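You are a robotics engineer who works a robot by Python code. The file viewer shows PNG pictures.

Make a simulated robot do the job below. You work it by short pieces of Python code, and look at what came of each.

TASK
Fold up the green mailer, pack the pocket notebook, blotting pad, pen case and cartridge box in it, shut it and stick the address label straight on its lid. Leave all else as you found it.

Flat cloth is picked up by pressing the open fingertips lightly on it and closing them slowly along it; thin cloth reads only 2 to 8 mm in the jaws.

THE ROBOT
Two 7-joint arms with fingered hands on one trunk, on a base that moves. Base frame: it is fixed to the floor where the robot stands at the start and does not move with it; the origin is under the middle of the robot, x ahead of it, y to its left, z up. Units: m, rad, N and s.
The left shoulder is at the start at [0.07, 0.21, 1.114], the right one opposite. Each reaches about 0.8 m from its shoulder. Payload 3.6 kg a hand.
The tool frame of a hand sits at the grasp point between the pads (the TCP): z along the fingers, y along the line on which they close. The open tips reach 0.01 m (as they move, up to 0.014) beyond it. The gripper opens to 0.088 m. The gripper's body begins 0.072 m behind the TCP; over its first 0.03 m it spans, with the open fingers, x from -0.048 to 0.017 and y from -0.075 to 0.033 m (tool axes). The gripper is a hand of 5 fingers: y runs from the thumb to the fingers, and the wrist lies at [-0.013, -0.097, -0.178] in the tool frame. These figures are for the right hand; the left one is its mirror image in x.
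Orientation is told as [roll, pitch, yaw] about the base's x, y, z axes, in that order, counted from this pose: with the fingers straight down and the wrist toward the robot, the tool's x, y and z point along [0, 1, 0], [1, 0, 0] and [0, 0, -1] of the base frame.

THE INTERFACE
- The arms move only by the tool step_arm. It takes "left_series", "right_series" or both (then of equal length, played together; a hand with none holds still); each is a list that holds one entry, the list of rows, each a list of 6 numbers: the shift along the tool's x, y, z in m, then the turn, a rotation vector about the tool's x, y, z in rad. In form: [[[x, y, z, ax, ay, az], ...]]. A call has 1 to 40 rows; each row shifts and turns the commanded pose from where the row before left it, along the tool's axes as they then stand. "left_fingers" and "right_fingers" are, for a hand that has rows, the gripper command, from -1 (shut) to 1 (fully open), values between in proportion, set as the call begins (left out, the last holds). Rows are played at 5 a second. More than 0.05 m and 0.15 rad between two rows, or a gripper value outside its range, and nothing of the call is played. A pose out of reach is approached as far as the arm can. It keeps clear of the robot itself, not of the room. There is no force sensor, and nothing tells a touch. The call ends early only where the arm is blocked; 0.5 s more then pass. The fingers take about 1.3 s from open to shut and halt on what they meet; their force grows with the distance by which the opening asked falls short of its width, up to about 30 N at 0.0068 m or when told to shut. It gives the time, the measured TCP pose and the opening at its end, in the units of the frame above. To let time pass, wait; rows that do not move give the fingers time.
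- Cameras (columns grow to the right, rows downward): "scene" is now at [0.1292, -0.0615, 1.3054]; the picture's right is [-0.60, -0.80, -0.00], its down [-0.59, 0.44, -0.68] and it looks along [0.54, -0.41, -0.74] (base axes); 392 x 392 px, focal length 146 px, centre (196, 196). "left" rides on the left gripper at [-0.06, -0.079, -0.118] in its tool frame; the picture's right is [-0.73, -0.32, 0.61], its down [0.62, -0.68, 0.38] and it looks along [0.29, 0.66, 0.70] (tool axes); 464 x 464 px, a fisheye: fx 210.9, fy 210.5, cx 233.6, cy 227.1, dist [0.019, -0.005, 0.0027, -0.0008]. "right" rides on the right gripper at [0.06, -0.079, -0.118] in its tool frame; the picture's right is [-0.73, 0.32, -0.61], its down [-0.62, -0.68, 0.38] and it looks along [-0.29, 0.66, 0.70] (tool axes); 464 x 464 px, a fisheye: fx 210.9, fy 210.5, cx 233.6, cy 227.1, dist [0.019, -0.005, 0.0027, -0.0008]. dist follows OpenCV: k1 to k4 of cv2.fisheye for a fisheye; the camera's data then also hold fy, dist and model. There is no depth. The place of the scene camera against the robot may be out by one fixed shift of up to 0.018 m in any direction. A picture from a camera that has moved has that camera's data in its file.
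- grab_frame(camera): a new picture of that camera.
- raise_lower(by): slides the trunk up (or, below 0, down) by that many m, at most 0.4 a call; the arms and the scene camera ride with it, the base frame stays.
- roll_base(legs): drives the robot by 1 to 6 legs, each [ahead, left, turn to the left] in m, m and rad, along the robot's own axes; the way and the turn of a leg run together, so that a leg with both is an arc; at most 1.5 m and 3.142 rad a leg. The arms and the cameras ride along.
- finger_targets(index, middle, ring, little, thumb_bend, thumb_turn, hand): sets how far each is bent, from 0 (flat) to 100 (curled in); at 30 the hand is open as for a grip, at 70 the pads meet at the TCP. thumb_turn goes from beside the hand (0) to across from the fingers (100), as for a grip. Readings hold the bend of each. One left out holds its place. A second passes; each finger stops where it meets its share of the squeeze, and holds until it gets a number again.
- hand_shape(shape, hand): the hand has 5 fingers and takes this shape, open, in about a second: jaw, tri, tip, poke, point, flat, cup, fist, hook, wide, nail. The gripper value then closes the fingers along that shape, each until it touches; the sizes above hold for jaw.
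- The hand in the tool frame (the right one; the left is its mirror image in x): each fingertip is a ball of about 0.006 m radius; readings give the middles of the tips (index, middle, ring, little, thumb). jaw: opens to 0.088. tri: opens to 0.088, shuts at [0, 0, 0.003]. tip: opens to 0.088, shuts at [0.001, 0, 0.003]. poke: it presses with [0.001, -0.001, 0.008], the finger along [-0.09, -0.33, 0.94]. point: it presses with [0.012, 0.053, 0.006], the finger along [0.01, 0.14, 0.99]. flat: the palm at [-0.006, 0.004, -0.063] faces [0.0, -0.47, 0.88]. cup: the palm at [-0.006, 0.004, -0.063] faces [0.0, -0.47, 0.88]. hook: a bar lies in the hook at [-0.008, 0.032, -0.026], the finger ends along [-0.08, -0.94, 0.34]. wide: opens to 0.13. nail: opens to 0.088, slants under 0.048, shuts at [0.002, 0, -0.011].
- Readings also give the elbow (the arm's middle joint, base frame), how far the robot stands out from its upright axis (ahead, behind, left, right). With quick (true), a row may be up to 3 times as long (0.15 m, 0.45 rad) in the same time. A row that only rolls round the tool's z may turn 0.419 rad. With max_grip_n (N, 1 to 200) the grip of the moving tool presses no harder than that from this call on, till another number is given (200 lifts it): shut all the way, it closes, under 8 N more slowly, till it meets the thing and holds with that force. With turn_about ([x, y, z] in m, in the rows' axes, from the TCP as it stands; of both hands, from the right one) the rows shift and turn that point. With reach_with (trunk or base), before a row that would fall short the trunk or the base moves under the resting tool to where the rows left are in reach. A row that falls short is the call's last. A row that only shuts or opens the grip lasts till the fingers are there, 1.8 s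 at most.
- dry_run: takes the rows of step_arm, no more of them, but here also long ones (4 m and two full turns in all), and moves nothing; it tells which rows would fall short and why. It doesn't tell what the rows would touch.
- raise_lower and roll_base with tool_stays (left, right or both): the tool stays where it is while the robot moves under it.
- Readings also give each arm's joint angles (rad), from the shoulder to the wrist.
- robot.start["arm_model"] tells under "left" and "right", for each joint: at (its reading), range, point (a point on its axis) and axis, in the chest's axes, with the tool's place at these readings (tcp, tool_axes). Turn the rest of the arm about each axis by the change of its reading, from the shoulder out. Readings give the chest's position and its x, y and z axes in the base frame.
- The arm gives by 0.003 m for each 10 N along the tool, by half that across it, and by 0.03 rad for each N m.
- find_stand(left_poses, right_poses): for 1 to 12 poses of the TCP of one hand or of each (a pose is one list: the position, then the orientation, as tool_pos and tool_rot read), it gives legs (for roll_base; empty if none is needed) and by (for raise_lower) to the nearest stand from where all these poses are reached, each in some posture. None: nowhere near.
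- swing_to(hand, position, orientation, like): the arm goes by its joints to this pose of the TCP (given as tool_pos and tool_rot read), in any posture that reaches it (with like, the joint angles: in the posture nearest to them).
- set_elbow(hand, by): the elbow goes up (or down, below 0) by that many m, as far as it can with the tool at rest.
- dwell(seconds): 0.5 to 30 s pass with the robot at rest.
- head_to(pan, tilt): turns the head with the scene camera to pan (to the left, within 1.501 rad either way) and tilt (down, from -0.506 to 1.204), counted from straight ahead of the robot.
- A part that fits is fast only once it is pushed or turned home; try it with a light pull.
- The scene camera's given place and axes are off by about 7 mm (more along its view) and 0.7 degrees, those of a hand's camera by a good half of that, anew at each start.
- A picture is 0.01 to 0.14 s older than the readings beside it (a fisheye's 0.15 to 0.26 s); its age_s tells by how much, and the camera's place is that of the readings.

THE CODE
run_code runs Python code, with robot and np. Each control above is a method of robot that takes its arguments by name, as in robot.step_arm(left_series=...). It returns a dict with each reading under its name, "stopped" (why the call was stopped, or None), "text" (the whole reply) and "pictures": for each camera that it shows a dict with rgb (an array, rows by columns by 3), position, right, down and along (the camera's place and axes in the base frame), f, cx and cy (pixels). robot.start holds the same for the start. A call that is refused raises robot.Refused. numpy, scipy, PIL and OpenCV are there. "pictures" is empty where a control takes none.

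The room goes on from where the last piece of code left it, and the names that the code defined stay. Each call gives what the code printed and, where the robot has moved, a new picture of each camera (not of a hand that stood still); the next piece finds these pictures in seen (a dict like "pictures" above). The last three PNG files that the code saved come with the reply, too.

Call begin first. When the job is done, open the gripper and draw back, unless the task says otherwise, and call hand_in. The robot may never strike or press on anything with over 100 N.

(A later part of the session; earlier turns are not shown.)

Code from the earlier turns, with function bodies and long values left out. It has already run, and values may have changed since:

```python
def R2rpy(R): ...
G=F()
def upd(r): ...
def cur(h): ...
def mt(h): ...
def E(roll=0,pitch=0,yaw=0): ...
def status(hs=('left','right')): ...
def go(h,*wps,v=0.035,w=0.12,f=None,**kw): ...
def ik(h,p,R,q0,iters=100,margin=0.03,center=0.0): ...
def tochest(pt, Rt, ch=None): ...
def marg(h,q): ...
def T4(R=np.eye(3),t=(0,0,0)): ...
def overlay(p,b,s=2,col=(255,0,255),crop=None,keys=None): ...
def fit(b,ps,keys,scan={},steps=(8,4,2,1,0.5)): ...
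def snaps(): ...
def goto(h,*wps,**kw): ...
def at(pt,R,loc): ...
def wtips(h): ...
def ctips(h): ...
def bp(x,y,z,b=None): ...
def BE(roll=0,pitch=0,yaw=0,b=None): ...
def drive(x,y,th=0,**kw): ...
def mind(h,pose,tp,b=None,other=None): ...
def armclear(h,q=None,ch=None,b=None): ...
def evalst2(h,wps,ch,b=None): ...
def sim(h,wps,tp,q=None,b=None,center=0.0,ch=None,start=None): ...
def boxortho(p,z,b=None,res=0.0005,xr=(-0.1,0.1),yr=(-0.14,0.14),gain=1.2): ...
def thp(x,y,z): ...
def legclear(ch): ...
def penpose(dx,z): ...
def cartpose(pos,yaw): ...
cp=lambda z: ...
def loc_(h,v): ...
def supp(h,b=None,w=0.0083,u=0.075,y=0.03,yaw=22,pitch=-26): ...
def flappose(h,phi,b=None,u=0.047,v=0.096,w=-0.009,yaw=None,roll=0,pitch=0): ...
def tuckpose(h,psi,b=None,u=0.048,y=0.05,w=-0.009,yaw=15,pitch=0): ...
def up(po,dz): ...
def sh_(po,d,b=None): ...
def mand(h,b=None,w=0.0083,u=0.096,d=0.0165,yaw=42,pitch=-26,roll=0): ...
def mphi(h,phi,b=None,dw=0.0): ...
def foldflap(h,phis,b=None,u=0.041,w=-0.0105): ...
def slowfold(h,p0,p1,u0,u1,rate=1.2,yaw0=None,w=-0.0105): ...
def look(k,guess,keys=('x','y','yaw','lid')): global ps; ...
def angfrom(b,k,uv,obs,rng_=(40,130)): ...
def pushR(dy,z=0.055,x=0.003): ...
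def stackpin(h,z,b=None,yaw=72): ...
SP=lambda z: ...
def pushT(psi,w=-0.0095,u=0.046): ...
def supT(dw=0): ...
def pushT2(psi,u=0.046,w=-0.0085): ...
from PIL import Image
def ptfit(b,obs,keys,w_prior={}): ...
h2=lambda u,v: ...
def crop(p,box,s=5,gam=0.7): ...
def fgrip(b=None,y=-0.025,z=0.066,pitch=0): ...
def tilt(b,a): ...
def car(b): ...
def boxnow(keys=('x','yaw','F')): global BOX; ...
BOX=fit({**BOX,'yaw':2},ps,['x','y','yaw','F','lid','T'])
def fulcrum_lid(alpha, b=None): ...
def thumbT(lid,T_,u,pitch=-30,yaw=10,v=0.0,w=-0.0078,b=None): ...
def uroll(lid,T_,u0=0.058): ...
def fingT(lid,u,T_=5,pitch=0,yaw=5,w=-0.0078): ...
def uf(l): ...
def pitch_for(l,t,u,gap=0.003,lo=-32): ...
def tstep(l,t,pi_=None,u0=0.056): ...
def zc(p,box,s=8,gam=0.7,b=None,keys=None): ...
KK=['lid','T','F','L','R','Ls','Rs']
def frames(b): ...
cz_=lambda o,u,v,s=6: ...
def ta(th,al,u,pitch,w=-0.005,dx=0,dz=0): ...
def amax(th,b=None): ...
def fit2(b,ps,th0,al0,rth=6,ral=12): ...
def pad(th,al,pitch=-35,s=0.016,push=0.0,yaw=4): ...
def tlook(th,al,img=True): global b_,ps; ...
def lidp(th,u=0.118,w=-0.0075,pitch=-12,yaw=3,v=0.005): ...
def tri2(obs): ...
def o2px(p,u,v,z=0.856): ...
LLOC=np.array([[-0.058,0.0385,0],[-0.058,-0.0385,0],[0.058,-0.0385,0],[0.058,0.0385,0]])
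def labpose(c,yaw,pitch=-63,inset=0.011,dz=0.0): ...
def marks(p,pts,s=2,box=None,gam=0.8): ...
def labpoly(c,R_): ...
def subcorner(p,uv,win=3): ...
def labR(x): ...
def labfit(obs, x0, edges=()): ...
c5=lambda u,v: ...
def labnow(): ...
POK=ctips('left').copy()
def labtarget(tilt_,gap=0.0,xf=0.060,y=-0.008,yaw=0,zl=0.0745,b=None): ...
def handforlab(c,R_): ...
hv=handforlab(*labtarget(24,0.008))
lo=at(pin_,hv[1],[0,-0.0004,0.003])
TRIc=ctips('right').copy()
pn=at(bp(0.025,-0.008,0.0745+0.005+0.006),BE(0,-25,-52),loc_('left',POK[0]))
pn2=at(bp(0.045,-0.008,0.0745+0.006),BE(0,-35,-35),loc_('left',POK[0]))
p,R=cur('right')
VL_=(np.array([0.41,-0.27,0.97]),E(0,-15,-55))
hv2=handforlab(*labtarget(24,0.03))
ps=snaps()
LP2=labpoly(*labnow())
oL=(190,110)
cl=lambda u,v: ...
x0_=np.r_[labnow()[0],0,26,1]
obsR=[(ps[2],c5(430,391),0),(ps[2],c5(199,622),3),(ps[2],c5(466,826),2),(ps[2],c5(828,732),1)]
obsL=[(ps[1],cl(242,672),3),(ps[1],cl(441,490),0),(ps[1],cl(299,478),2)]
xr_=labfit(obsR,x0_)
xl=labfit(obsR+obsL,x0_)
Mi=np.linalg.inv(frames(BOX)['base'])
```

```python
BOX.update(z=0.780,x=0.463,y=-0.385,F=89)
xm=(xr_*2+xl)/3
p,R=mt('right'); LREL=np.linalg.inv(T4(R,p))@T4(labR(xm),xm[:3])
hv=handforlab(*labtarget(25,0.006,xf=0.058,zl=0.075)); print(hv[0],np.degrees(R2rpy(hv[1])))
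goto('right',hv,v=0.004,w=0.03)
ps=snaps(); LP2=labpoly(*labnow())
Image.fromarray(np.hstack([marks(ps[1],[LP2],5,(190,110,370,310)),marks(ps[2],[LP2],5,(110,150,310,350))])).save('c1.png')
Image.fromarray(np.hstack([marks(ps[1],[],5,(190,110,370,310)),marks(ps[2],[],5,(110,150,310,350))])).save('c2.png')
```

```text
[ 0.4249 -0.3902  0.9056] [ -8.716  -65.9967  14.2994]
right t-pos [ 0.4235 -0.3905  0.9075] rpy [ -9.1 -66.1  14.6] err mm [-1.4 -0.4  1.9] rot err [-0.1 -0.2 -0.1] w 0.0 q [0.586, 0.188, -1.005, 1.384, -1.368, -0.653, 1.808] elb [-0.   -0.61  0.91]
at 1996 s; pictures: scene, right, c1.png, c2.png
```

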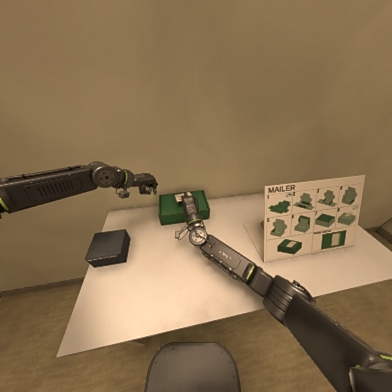

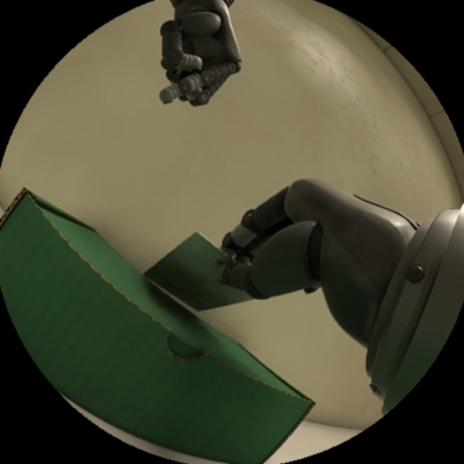

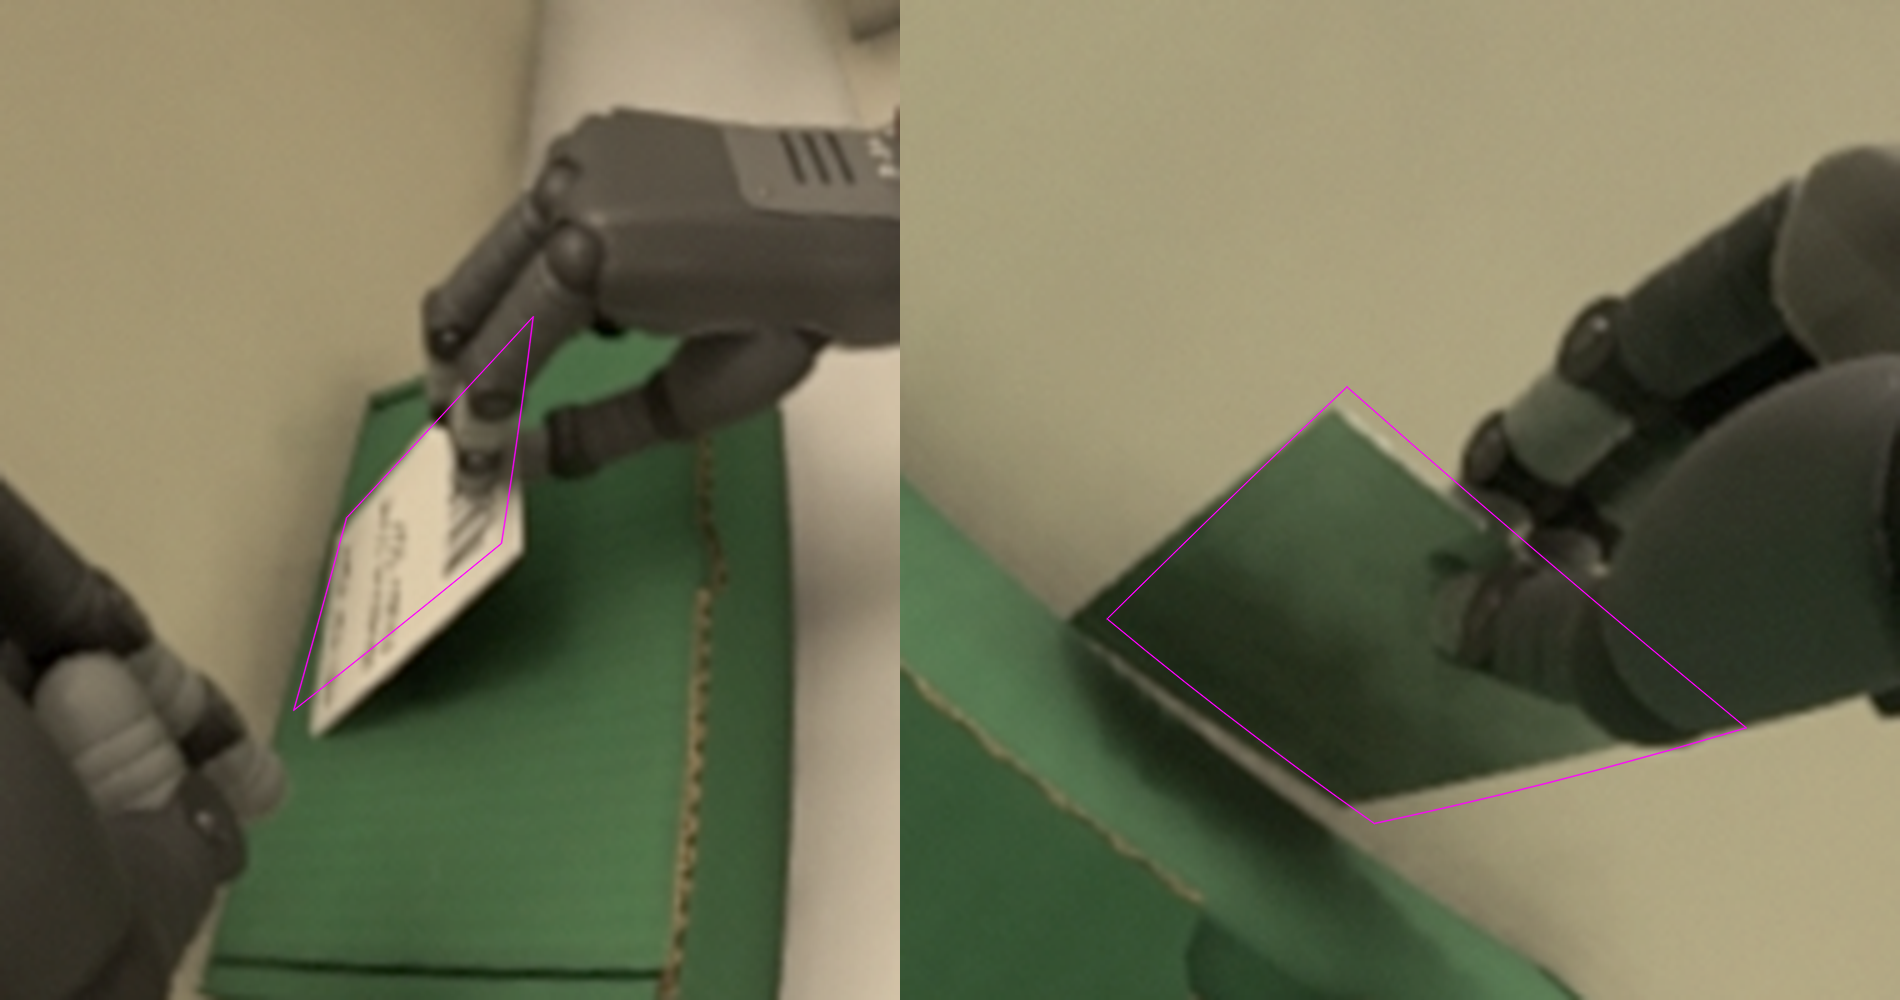

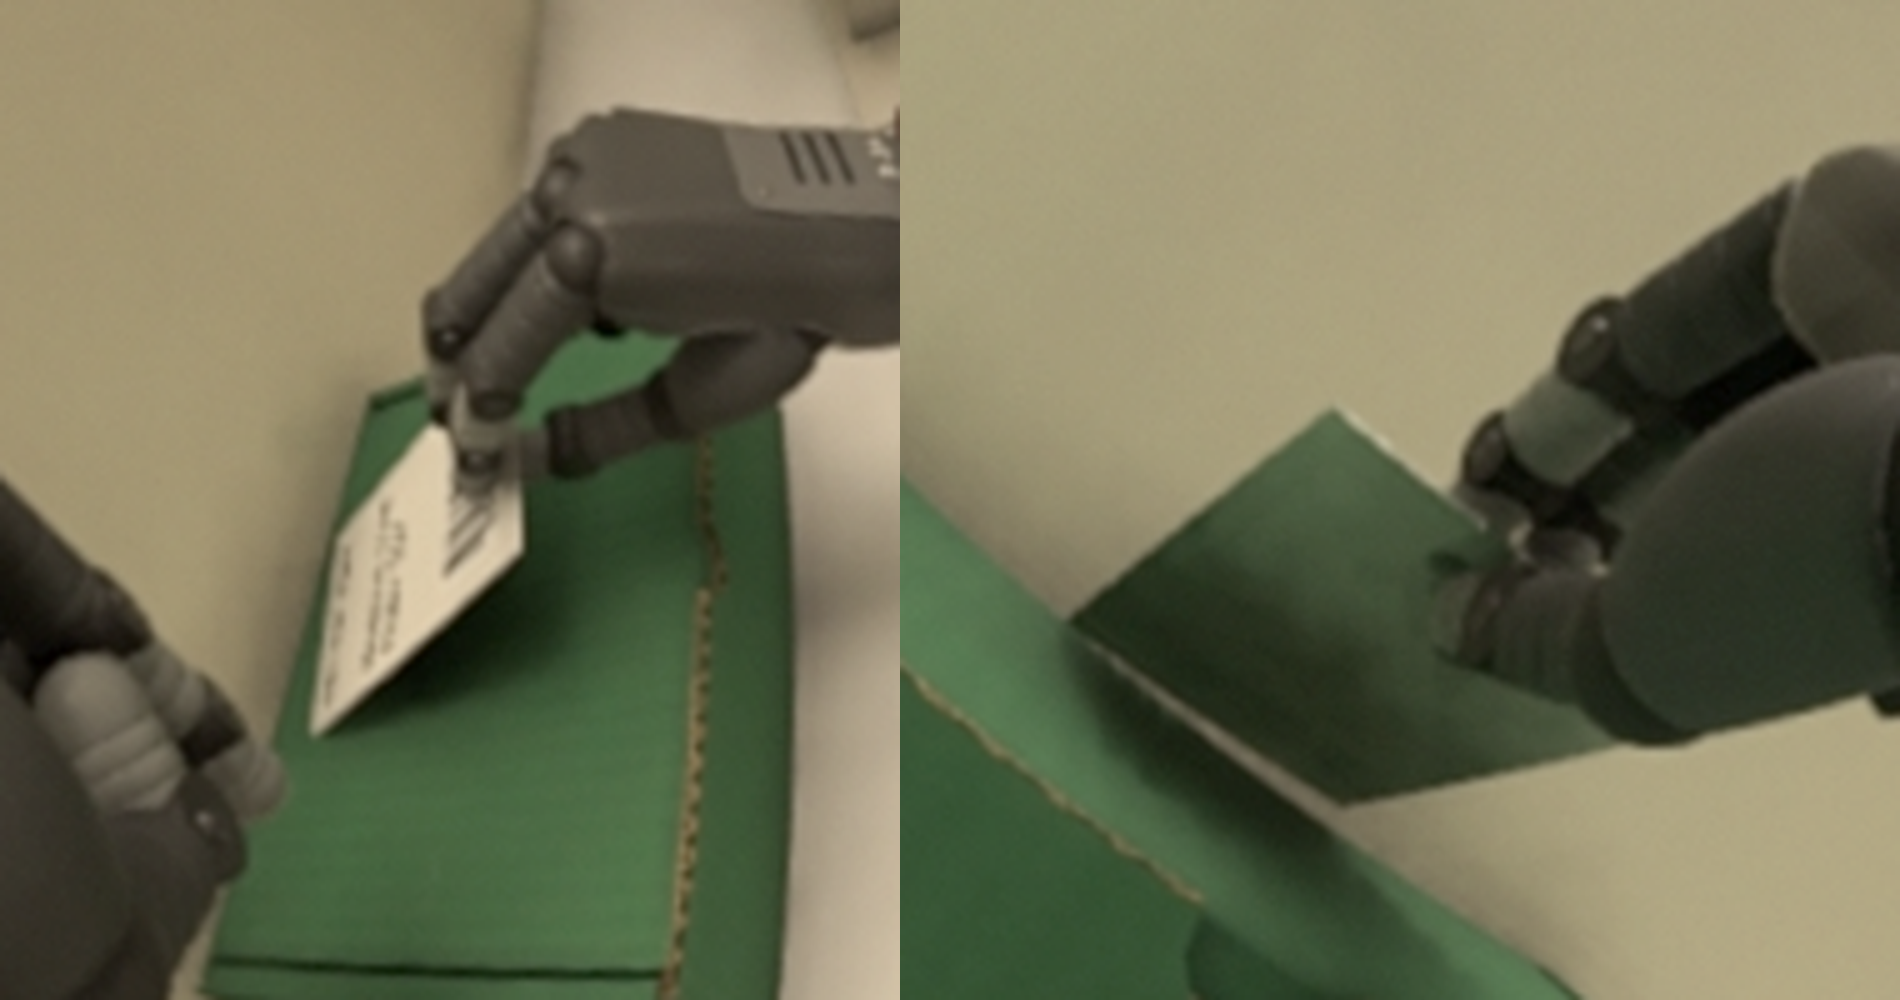

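```python
import inspect
print(LLOC)
c0,Rl=labnow(); print(c0, np.degrees(np.arctan2(Rl[1,0],Rl[0,0])))
obs=[(ps[2],c5(432,406),0),(ps[2],c5(169,622),3),(ps[2],c5(443,806),2),(ps[1],cl(312,739),3),(ps[1],cl(524,552),0),(ps[1],cl(337,538),2)]
edges=[(ps[2],c5(715,745),1)]
xl=labfit(obs,[*c0,0,25,1.4],edges)
P=labpoly(xl[:3],labR(xl))
print((LLOC@labR(xl).T+xl[:3]).round(4))
a=marks(ps[2],[P],5,(110,150,290,330)); b_=marks(ps[1],[P],5,(190,110,370,290))
Image.fromarray(np.hstack([a,b_])).save('a.png')
Image.fromarray(np.hstack([np.array(crop(ps[i],(0,0,464,464),2)) for i in (1,2)])).save('b.png')
```

```text
[[-0.058   0.0385  0.    ]
 [-0.058  -0.0385  0.    ]
 [ 0.058  -0.0385  0.    ]
 [ 0.058   0.0385  0.    ]]
[ 0.4673 -0.3934  0.8876] 1.2969702567492745
label [ 0.4669 -0.3896  0.8851 -4.4413 25.9711  4.9382] res [-0.2 -0.  -0.9 -0.1  0.3 -0.1 -0.1 -0.6 -0.2 -0.3  0.  -0.2  0.2]
[[ 0.4103 -0.356   0.9078]
 [ 0.4195 -0.4323  0.9132]
 [ 0.5234 -0.4233  0.8624]
 [ 0.5142 -0.347   0.857 ]]
at 1996 s; pictures: a.png, b.png
```

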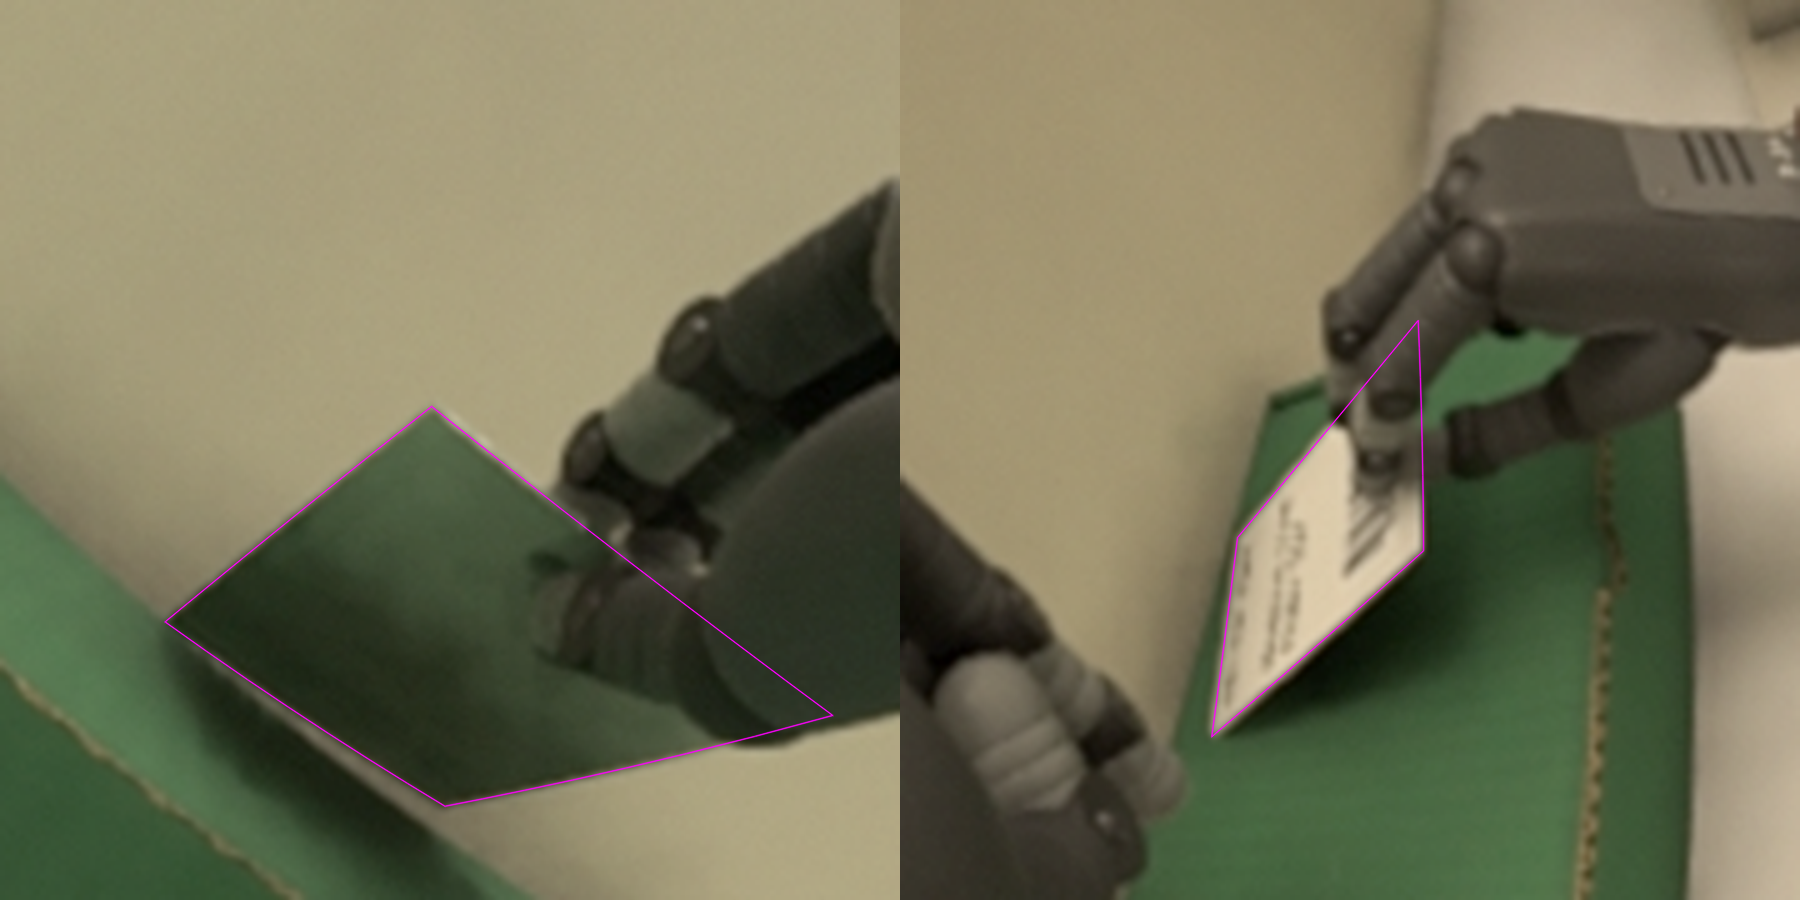

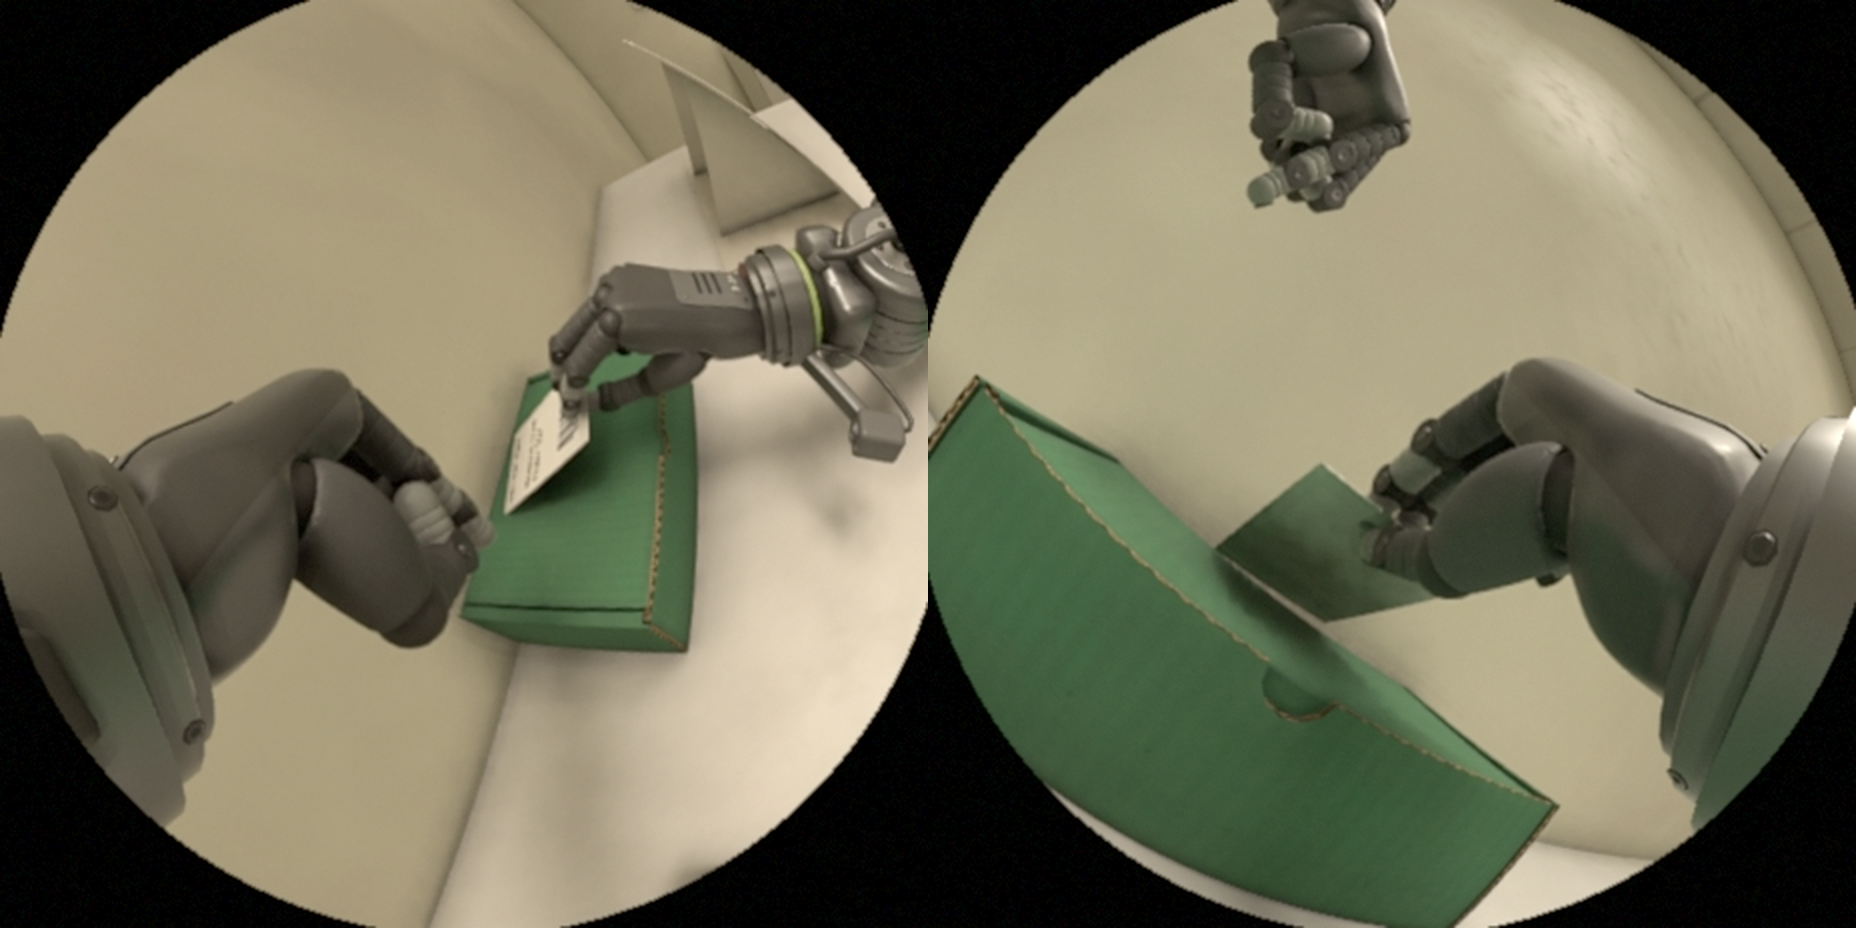

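```python
p,R=mt('right'); LRELold=LREL.copy()
LREL=np.linalg.inv(T4(R,p))@T4(labR(xl),xl[:3])
print(LREL.round(3)); print(LRELold.round(3))
from scipy.spatial.transform import Rotation as Rot_
def rpyE(R):
    M=R@E(0,0,0).T; return Rot_.from_matrix(M).as_euler('xyz',degrees=True).round(1)
print(p.round(4),rpyE(R))
for t in (26,22,18,14,10):
    c,Rl=labtarget(t,0.001,xf=0.058); hp=handforlab(c,Rl); print(t,hp[0].round(4),rpyE(hp[1]))
```

```text
[[ 0.007  1.     0.01  -0.002]
 [-0.042 -0.01   0.999 -0.003]
 [ 0.999 -0.008  0.042  0.049]
 [ 0.     0.     0.     1.   ]]
[[-0.052  0.994 -0.092 -0.006]
 [-0.027  0.091  0.996 -0.001]
 [ 0.998  0.054  0.022  0.048]
 [ 0.     0.     0.     1.   ]]
[ 0.4235 -0.3905  0.9075] [ -9.1 -66.1  14.6]
26 [ 0.4258 -0.3912  0.9035] [  0.8 -66.4   0. ]
22 [ 0.4227 -0.3913  0.8968] [  1.1 -70.4  -0.3]
18 [ 0.42   -0.3913  0.8898] [  1.6 -74.4  -0.7]
14 [ 0.4179 -0.3914  0.8827] [  2.3 -78.4  -1.4]
10 [ 0.4163 -0.3914  0.8754] [  3.8 -82.4  -2.8]
at 1996 s; pictures: none, as the robot has not moved
```

```python
c,Rl=labtarget(26,0.003,xf=0.058); hp=handforlab(c,Rl)
sim('right',[hp],TRIc)
go('right',hp,v=0.004,w=0.02); upd(robot.dwell(seconds=0.5))
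status(['right'])
ps=snaps()
c,Rl=labnow(); P=labpoly(c,Rl)
a=marks(ps[2],[P],5,(110,150,290,330)); b_=marks(ps[1],[P],5,(190,110,370,290))
Image.fromarray(np.hstack([a,b_])).save('a.png')
```

```text
0 ok [ 0.56  0.13 -0.98  1.35 -1.37 -0.74  1.81] marg 0.53 arm {'box': 80, 'table': 63} hand {'F': 33, 'lid': 32, 'T': 34}
right t-pos [ 0.4251 -0.3905  0.9046] rpy [ -0.  -66.1   0.6] err mm [-0.7  0.6 -0.9] rot err [-0.3  0.3 -0.1] w 0.0 q [0.557, 0.124, -0.974, 1.36, -1.367, -0.745, 1.787] elb [-0.01 -0.59  0.91]
right t-pos [ 0.425  -0.3905  0.9047] rpy [  0.1 -66.3   0.7] err mm [-0.8  0.7 -0.8] rot err [-0.3  0.1 -0. ] w 0.0 q [0.557, 0.122, -0.974, 1.358, -1.367, -0.747, 1.787] elb [-0.01 -0.59  0.91]
at 1998 s; pictures: scene, right, a.png
```

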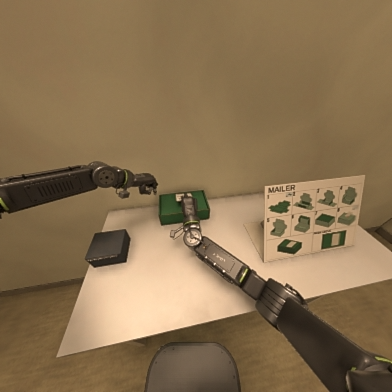

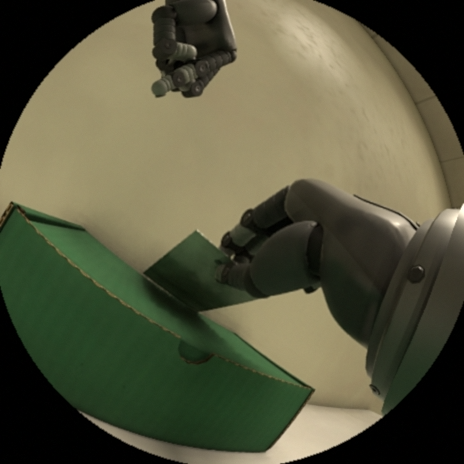

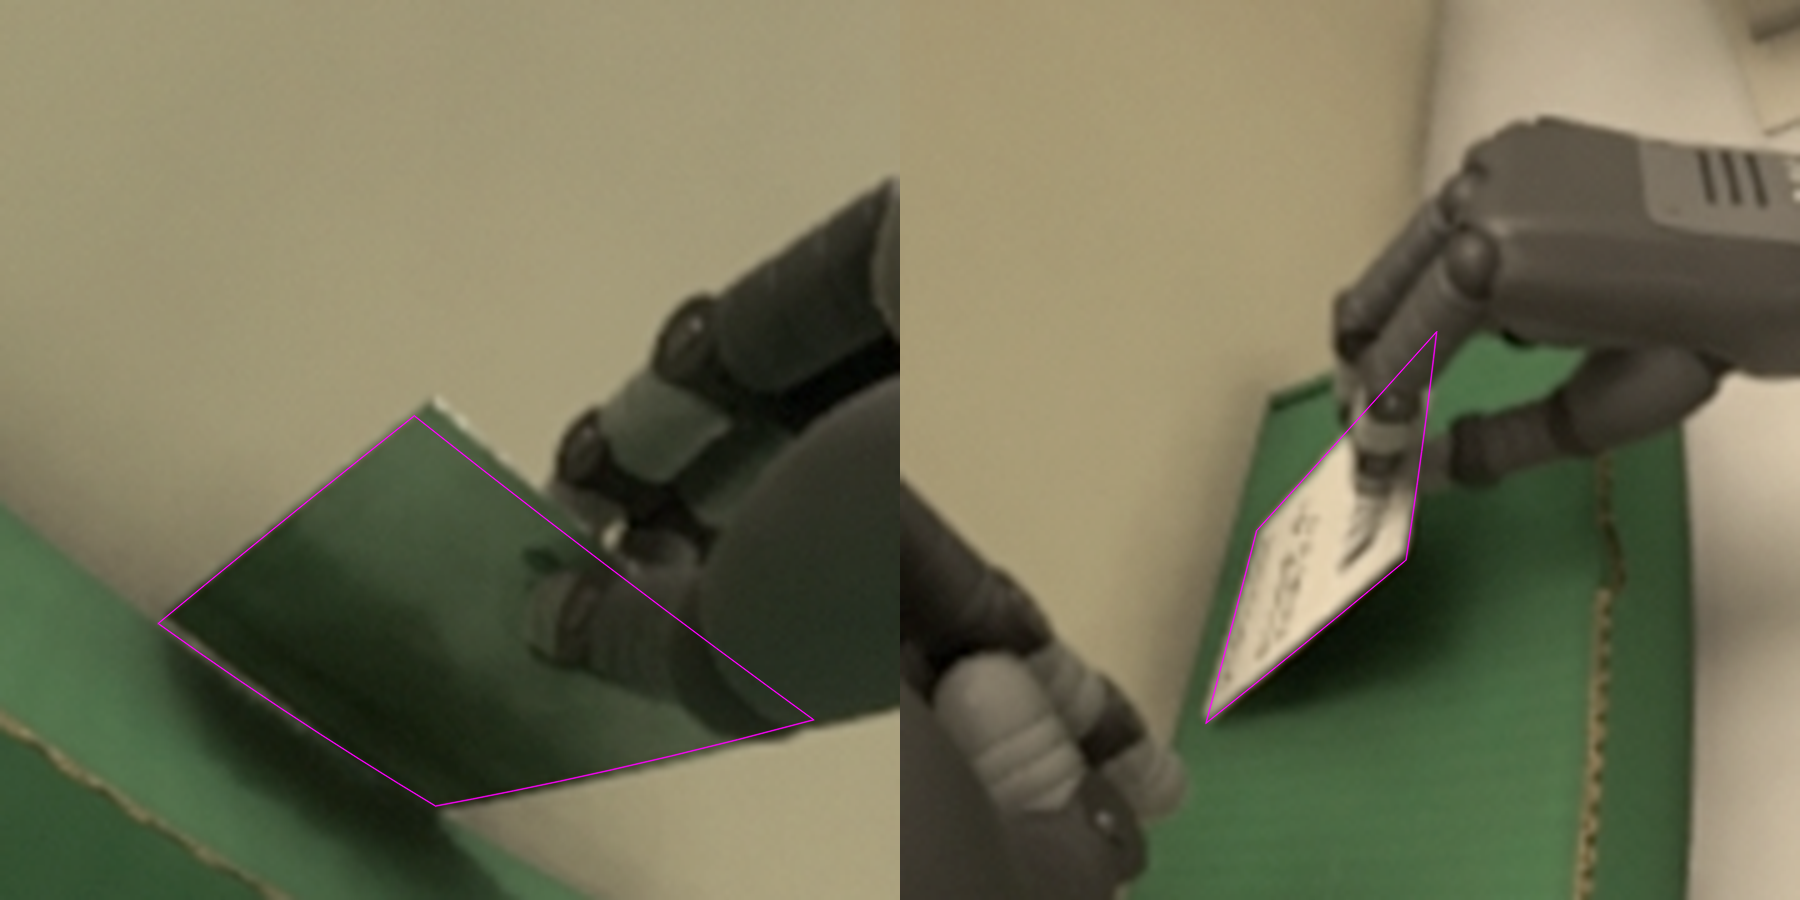

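```python
a=np.array(crop(ps[2],(110,150,290,330),5,0.7)); b_=np.array(crop(ps[1],(190,110,370,290),5,0.8))
Image.fromarray(np.hstack([a,b_])).save('a.png')
```

```text
at 1998 s; pictures: a.png
```

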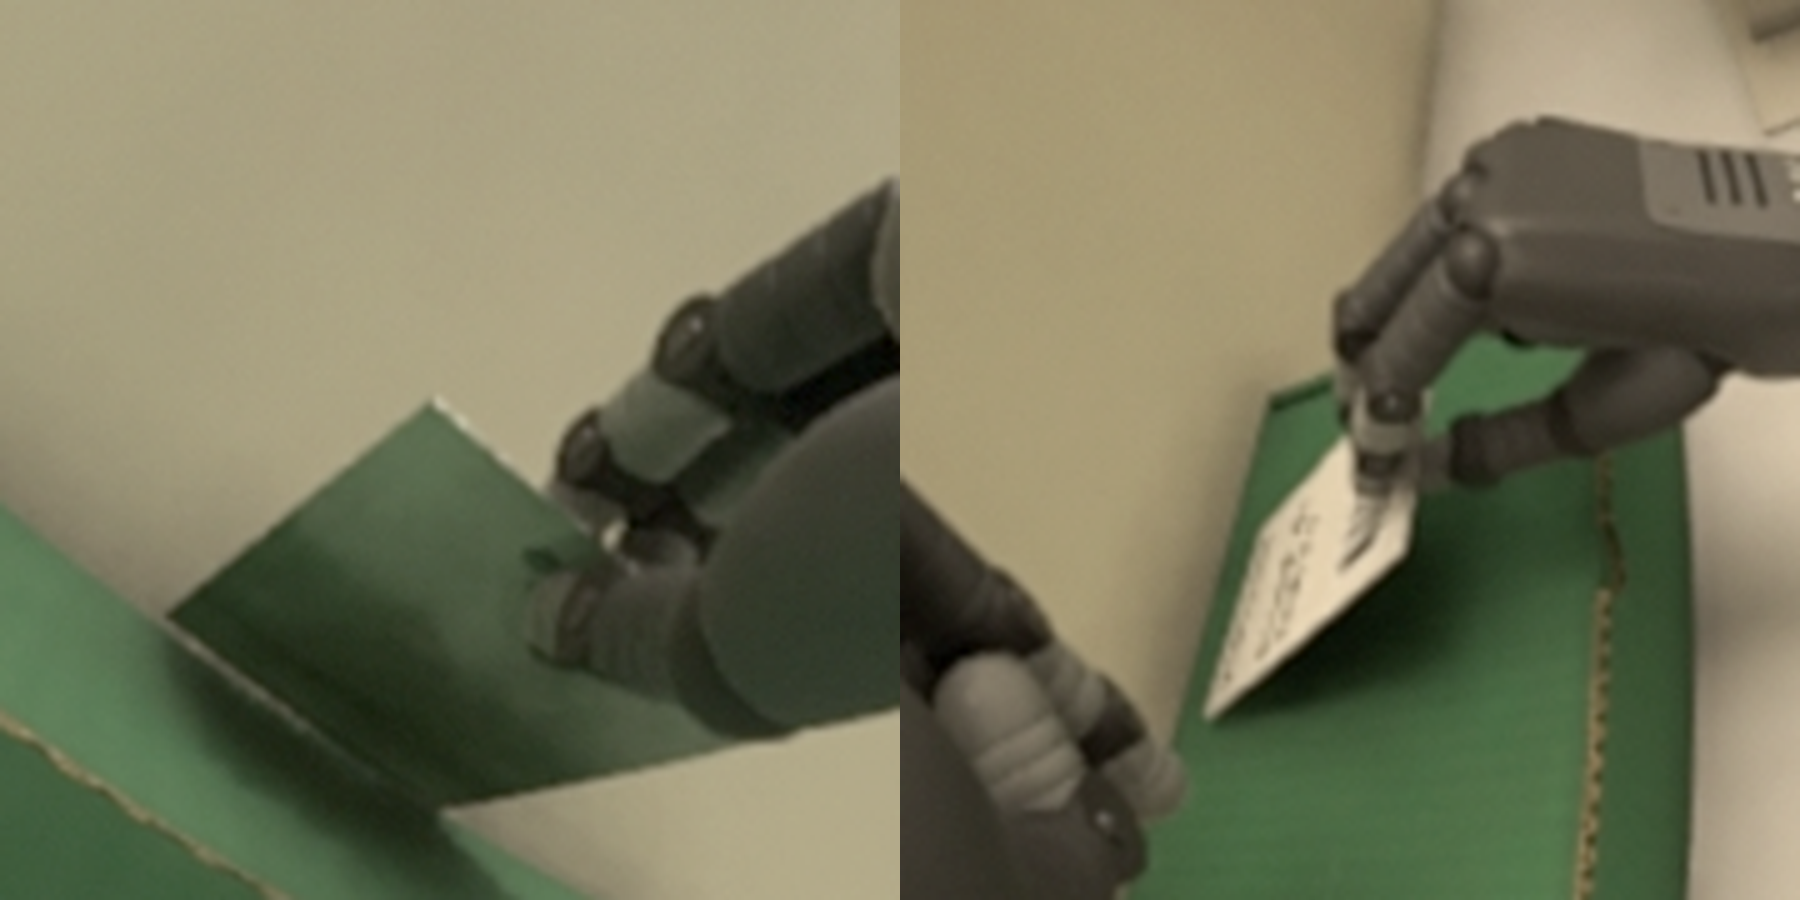

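```python
obs=[(ps[2],c5(434,397),0),(ps[2],c5(162,617),3),(ps[2],c5(436,811),2),(ps[1],cl(305,721),3),(ps[1],cl(508,555),0),(ps[1],cl(363,524),2)]
edges=[(ps[2],c5(725,745),1)]
xl=labfit(obs,xl,edges)
print((LLOC@labR(xl).T+xl[:3]).round(4))
Image.fromarray(boxortho(ps[1],0.075,res=0.0003,gain=1.3)).save('a.png')
```

```text
label [ 0.4655 -0.3923  0.8834  1.3301 26.5343  1.334 ] res [-0.6 -0.   0.1 -0.1  0.4 -0.3  0.5 -0.3 -0.2 -0.9  0.1  0.9  0.1]
[[ 0.4131 -0.355   0.9101]
 [ 0.4141 -0.432   0.9085]
 [ 0.5178 -0.4296  0.8567]
 [ 0.5169 -0.3526  0.8583]]
at 1998 s; pictures: a.png
```

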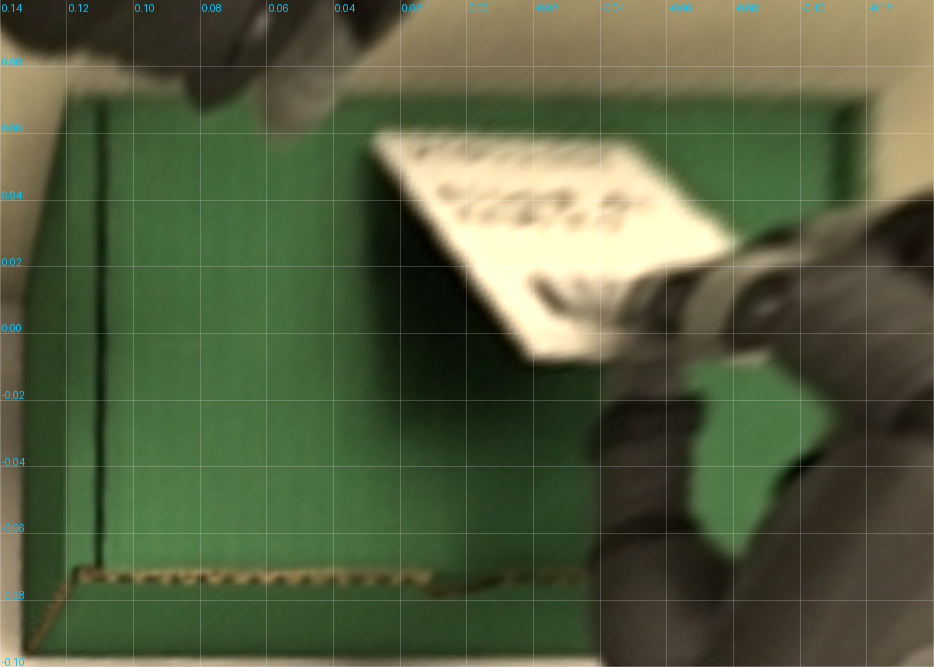

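```python
p,R=mt('right')
LREL=np.linalg.inv(T4(R,p))@T4(labR(xl),xl[:3])
HR=cur('right')[1].copy()
off=cur('right')[0]-p
def arc(t,xf=0.0565,y=-0.008,gap=0.0015):
    c,Rl=labtarget(t,gap,xf=xf,y=y); return handforlab(c,Rl)[0]
for t in (26.5,23,20,17,14,11,9.5): print(t,arc(t).round(4), mind('right',(arc(t),HR),TRIc,BOX))
wps=[(arc(t)+off,HR) for t in (23,20,17)]
sim('right',wps,TRIc)
go('right',*wps,v=0.003,w=0.02); upd(robot.dwell(seconds=0.5))
status(['right'])
ps=snaps()
a=np.array(crop(ps[2],(110,150,290,330),5,0.7)); b_=np.array(crop(ps[1],(190,110,370,290),5,0.8))
Image.fromarray(np.hstack([a,b_])).save('a.png')
Image.fromarray(boxortho(ps[1],0.075,res=0.0003,gain=1.3)).save('b.png')
```

```text
26.5 [ 0.4272 -0.3912  0.9031] {'table': 61, 'disp': 174, 'label': 193, 'card': 218, 'stand': 228, 'wall': 108, 'base': 102, 'F': 31, 'B': 108, 'FL': 105, 'FR': 93, 'BL': 131, 'BR': 122, 'L': 108, 'R': 95, 'Ls': 105, 'Rs': 90, 'Li': 105, 'Ri': 90, 'lid': 30, 'T': 32, 'DL': 102, 'DR': 88}
23 [ 0.4245 -0.3912  0.8974] {'table': 55, 'disp': 174, 'label': 192, 'card': 218, 'stand': 225, 'wall': 110, 'base': 96, 'F': 25, 'B': 108, 'FL': 107, 'FR': 90, 'BL': 129, 'BR': 119, 'L': 109, 'R': 92, 'Ls': 103, 'Rs': 87, 'Li': 103, 'Ri': 87, 'lid': 24, 'T': 26, 'DL': 101, 'DR': 85}
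20 [ 0.4225 -0.3913  0.8923] {'table': 50, 'disp': 173, 'label': 192, 'card': 218, 'stand': 224, 'wall': 112, 'base': 91, 'F': 20, 'B': 109, 'FL': 105, 'FR': 87, 'BL': 127, 'BR': 118, 'L': 108, 'R': 89, 'Ls': 102, 'Rs': 84, 'Li': 102, 'Ri': 84, 'lid': 19, 'T': 20, 'DL': 99, 'DR': 83}
17 [ 0.4207 -0.3913  0.8872] {'table': 45, 'disp': 173, 'label': 192, 'card': 218, 'stand': 222, 'wall': 114, 'base': 86, 'F': 14, 'B': 109, 'FL': 104, 'FR': 85, 'BL': 125, 'BR': 116, 'L': 107, 'R': 87, 'Ls': 101, 'Rs': 82, 'Li': 101, 'Ri': 82, 'lid': 14, 'T': 15, 'DL': 98, 'DR': 80}
14 [ 0.4192 -0.3914  0.882 ] {'table': 39, 'disp': 173, 'label': 192, 'card': 218, 'stand': 221, 'wall': 116, 'base': 81, 'F': 9, 'B': 109, 'FL': 103, 'FR': 82, 'BL': 124, 'BR': 114, 'L': 106, 'R': 85, 'Ls': 100, 'Rs': 80, 'Li': 100, 'Ri': 80, 'lid': 9, 'T': 9, 'DL': 97, 'DR': 78}
11 [ 0.418  -0.3914  0.8767] {'table': 34, 'disp': 173, 'label': 192, 'card': 218, 'stand': 219, 'wall': 117, 'base': 75, 'F': 3, 'B': 109, 'FL': 102, 'FR': 80, 'BL': 122, 'BR': 113, 'L': 105, 'R': 83, 'Ls': 99, 'Rs': 77, 'Li': 99, 'Ri': 77, 'lid': 3, 'T': 4, 'DL': 97, 'DR': 76}
9.5 [ 0.4175 -0.3914  0.874 ] {'table': 31, 'disp': 173, 'label': 192, 'card': 218, 'stand': 218, 'wall': 117, 'base': 73, 'F': 1, 'B': 109, 'FL': 102, 'FR': 79, 'BL': 121, 'BR': 112, 'L': 105, 'R': 82, 'Ls': 99, 'Rs': 77, 'Li': 99, 'Ri': 77, 'lid': 1, 'T': 1, 'DL': 96, 'DR': 75}
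0 ok [ 0.56  0.13 -0.98  1.32 -1.4  -0.75  1.85] marg 0.53 arm {'box': 78, 'table': 59} hand {'F': 26, 'lid': 25, 'T': 27}
1 ok [ 0.55  0.13 -0.99  1.32 -1.42 -0.75  1.87] marg 0.53 arm {'box': 78, 'table': 54} hand {'F': 21, 'lid': 20, 'T': 21}
2 ok [ 0.55  0.13 -1.    1.31 -1.44 -0.76  1.89] marg 0.53 arm {'box': 79, 'table': 48} hand {'F': 15, 'lid': 15, 'T': 16}
right t-pos [ 0.4201 -0.3909  0.8888] rpy [  0.1 -66.3   0.7] err mm [-1.5  1.1  0.8] rot err [-0.3  0.1 -0. ] w 0.0 q [0.543, 0.126, -0.993, 1.325, -1.422, -0.761, 1.859] elb [-0.01 -0.59  0.91]
right t-pos [ 0.4201 -0.3911  0.8885] rpy [  0.1 -66.3   0.7] err mm [-1.5  1.   0.5] rot err [-0.3  0.1 -0. ] w 0.0 q [0.543, 0.126, -0.993, 1.325, -1.422, -0.761, 1.857] elb [-0.01 -0.59  0.9 ]
at 2000 s; pictures: scene, right, a.png, b.png
```

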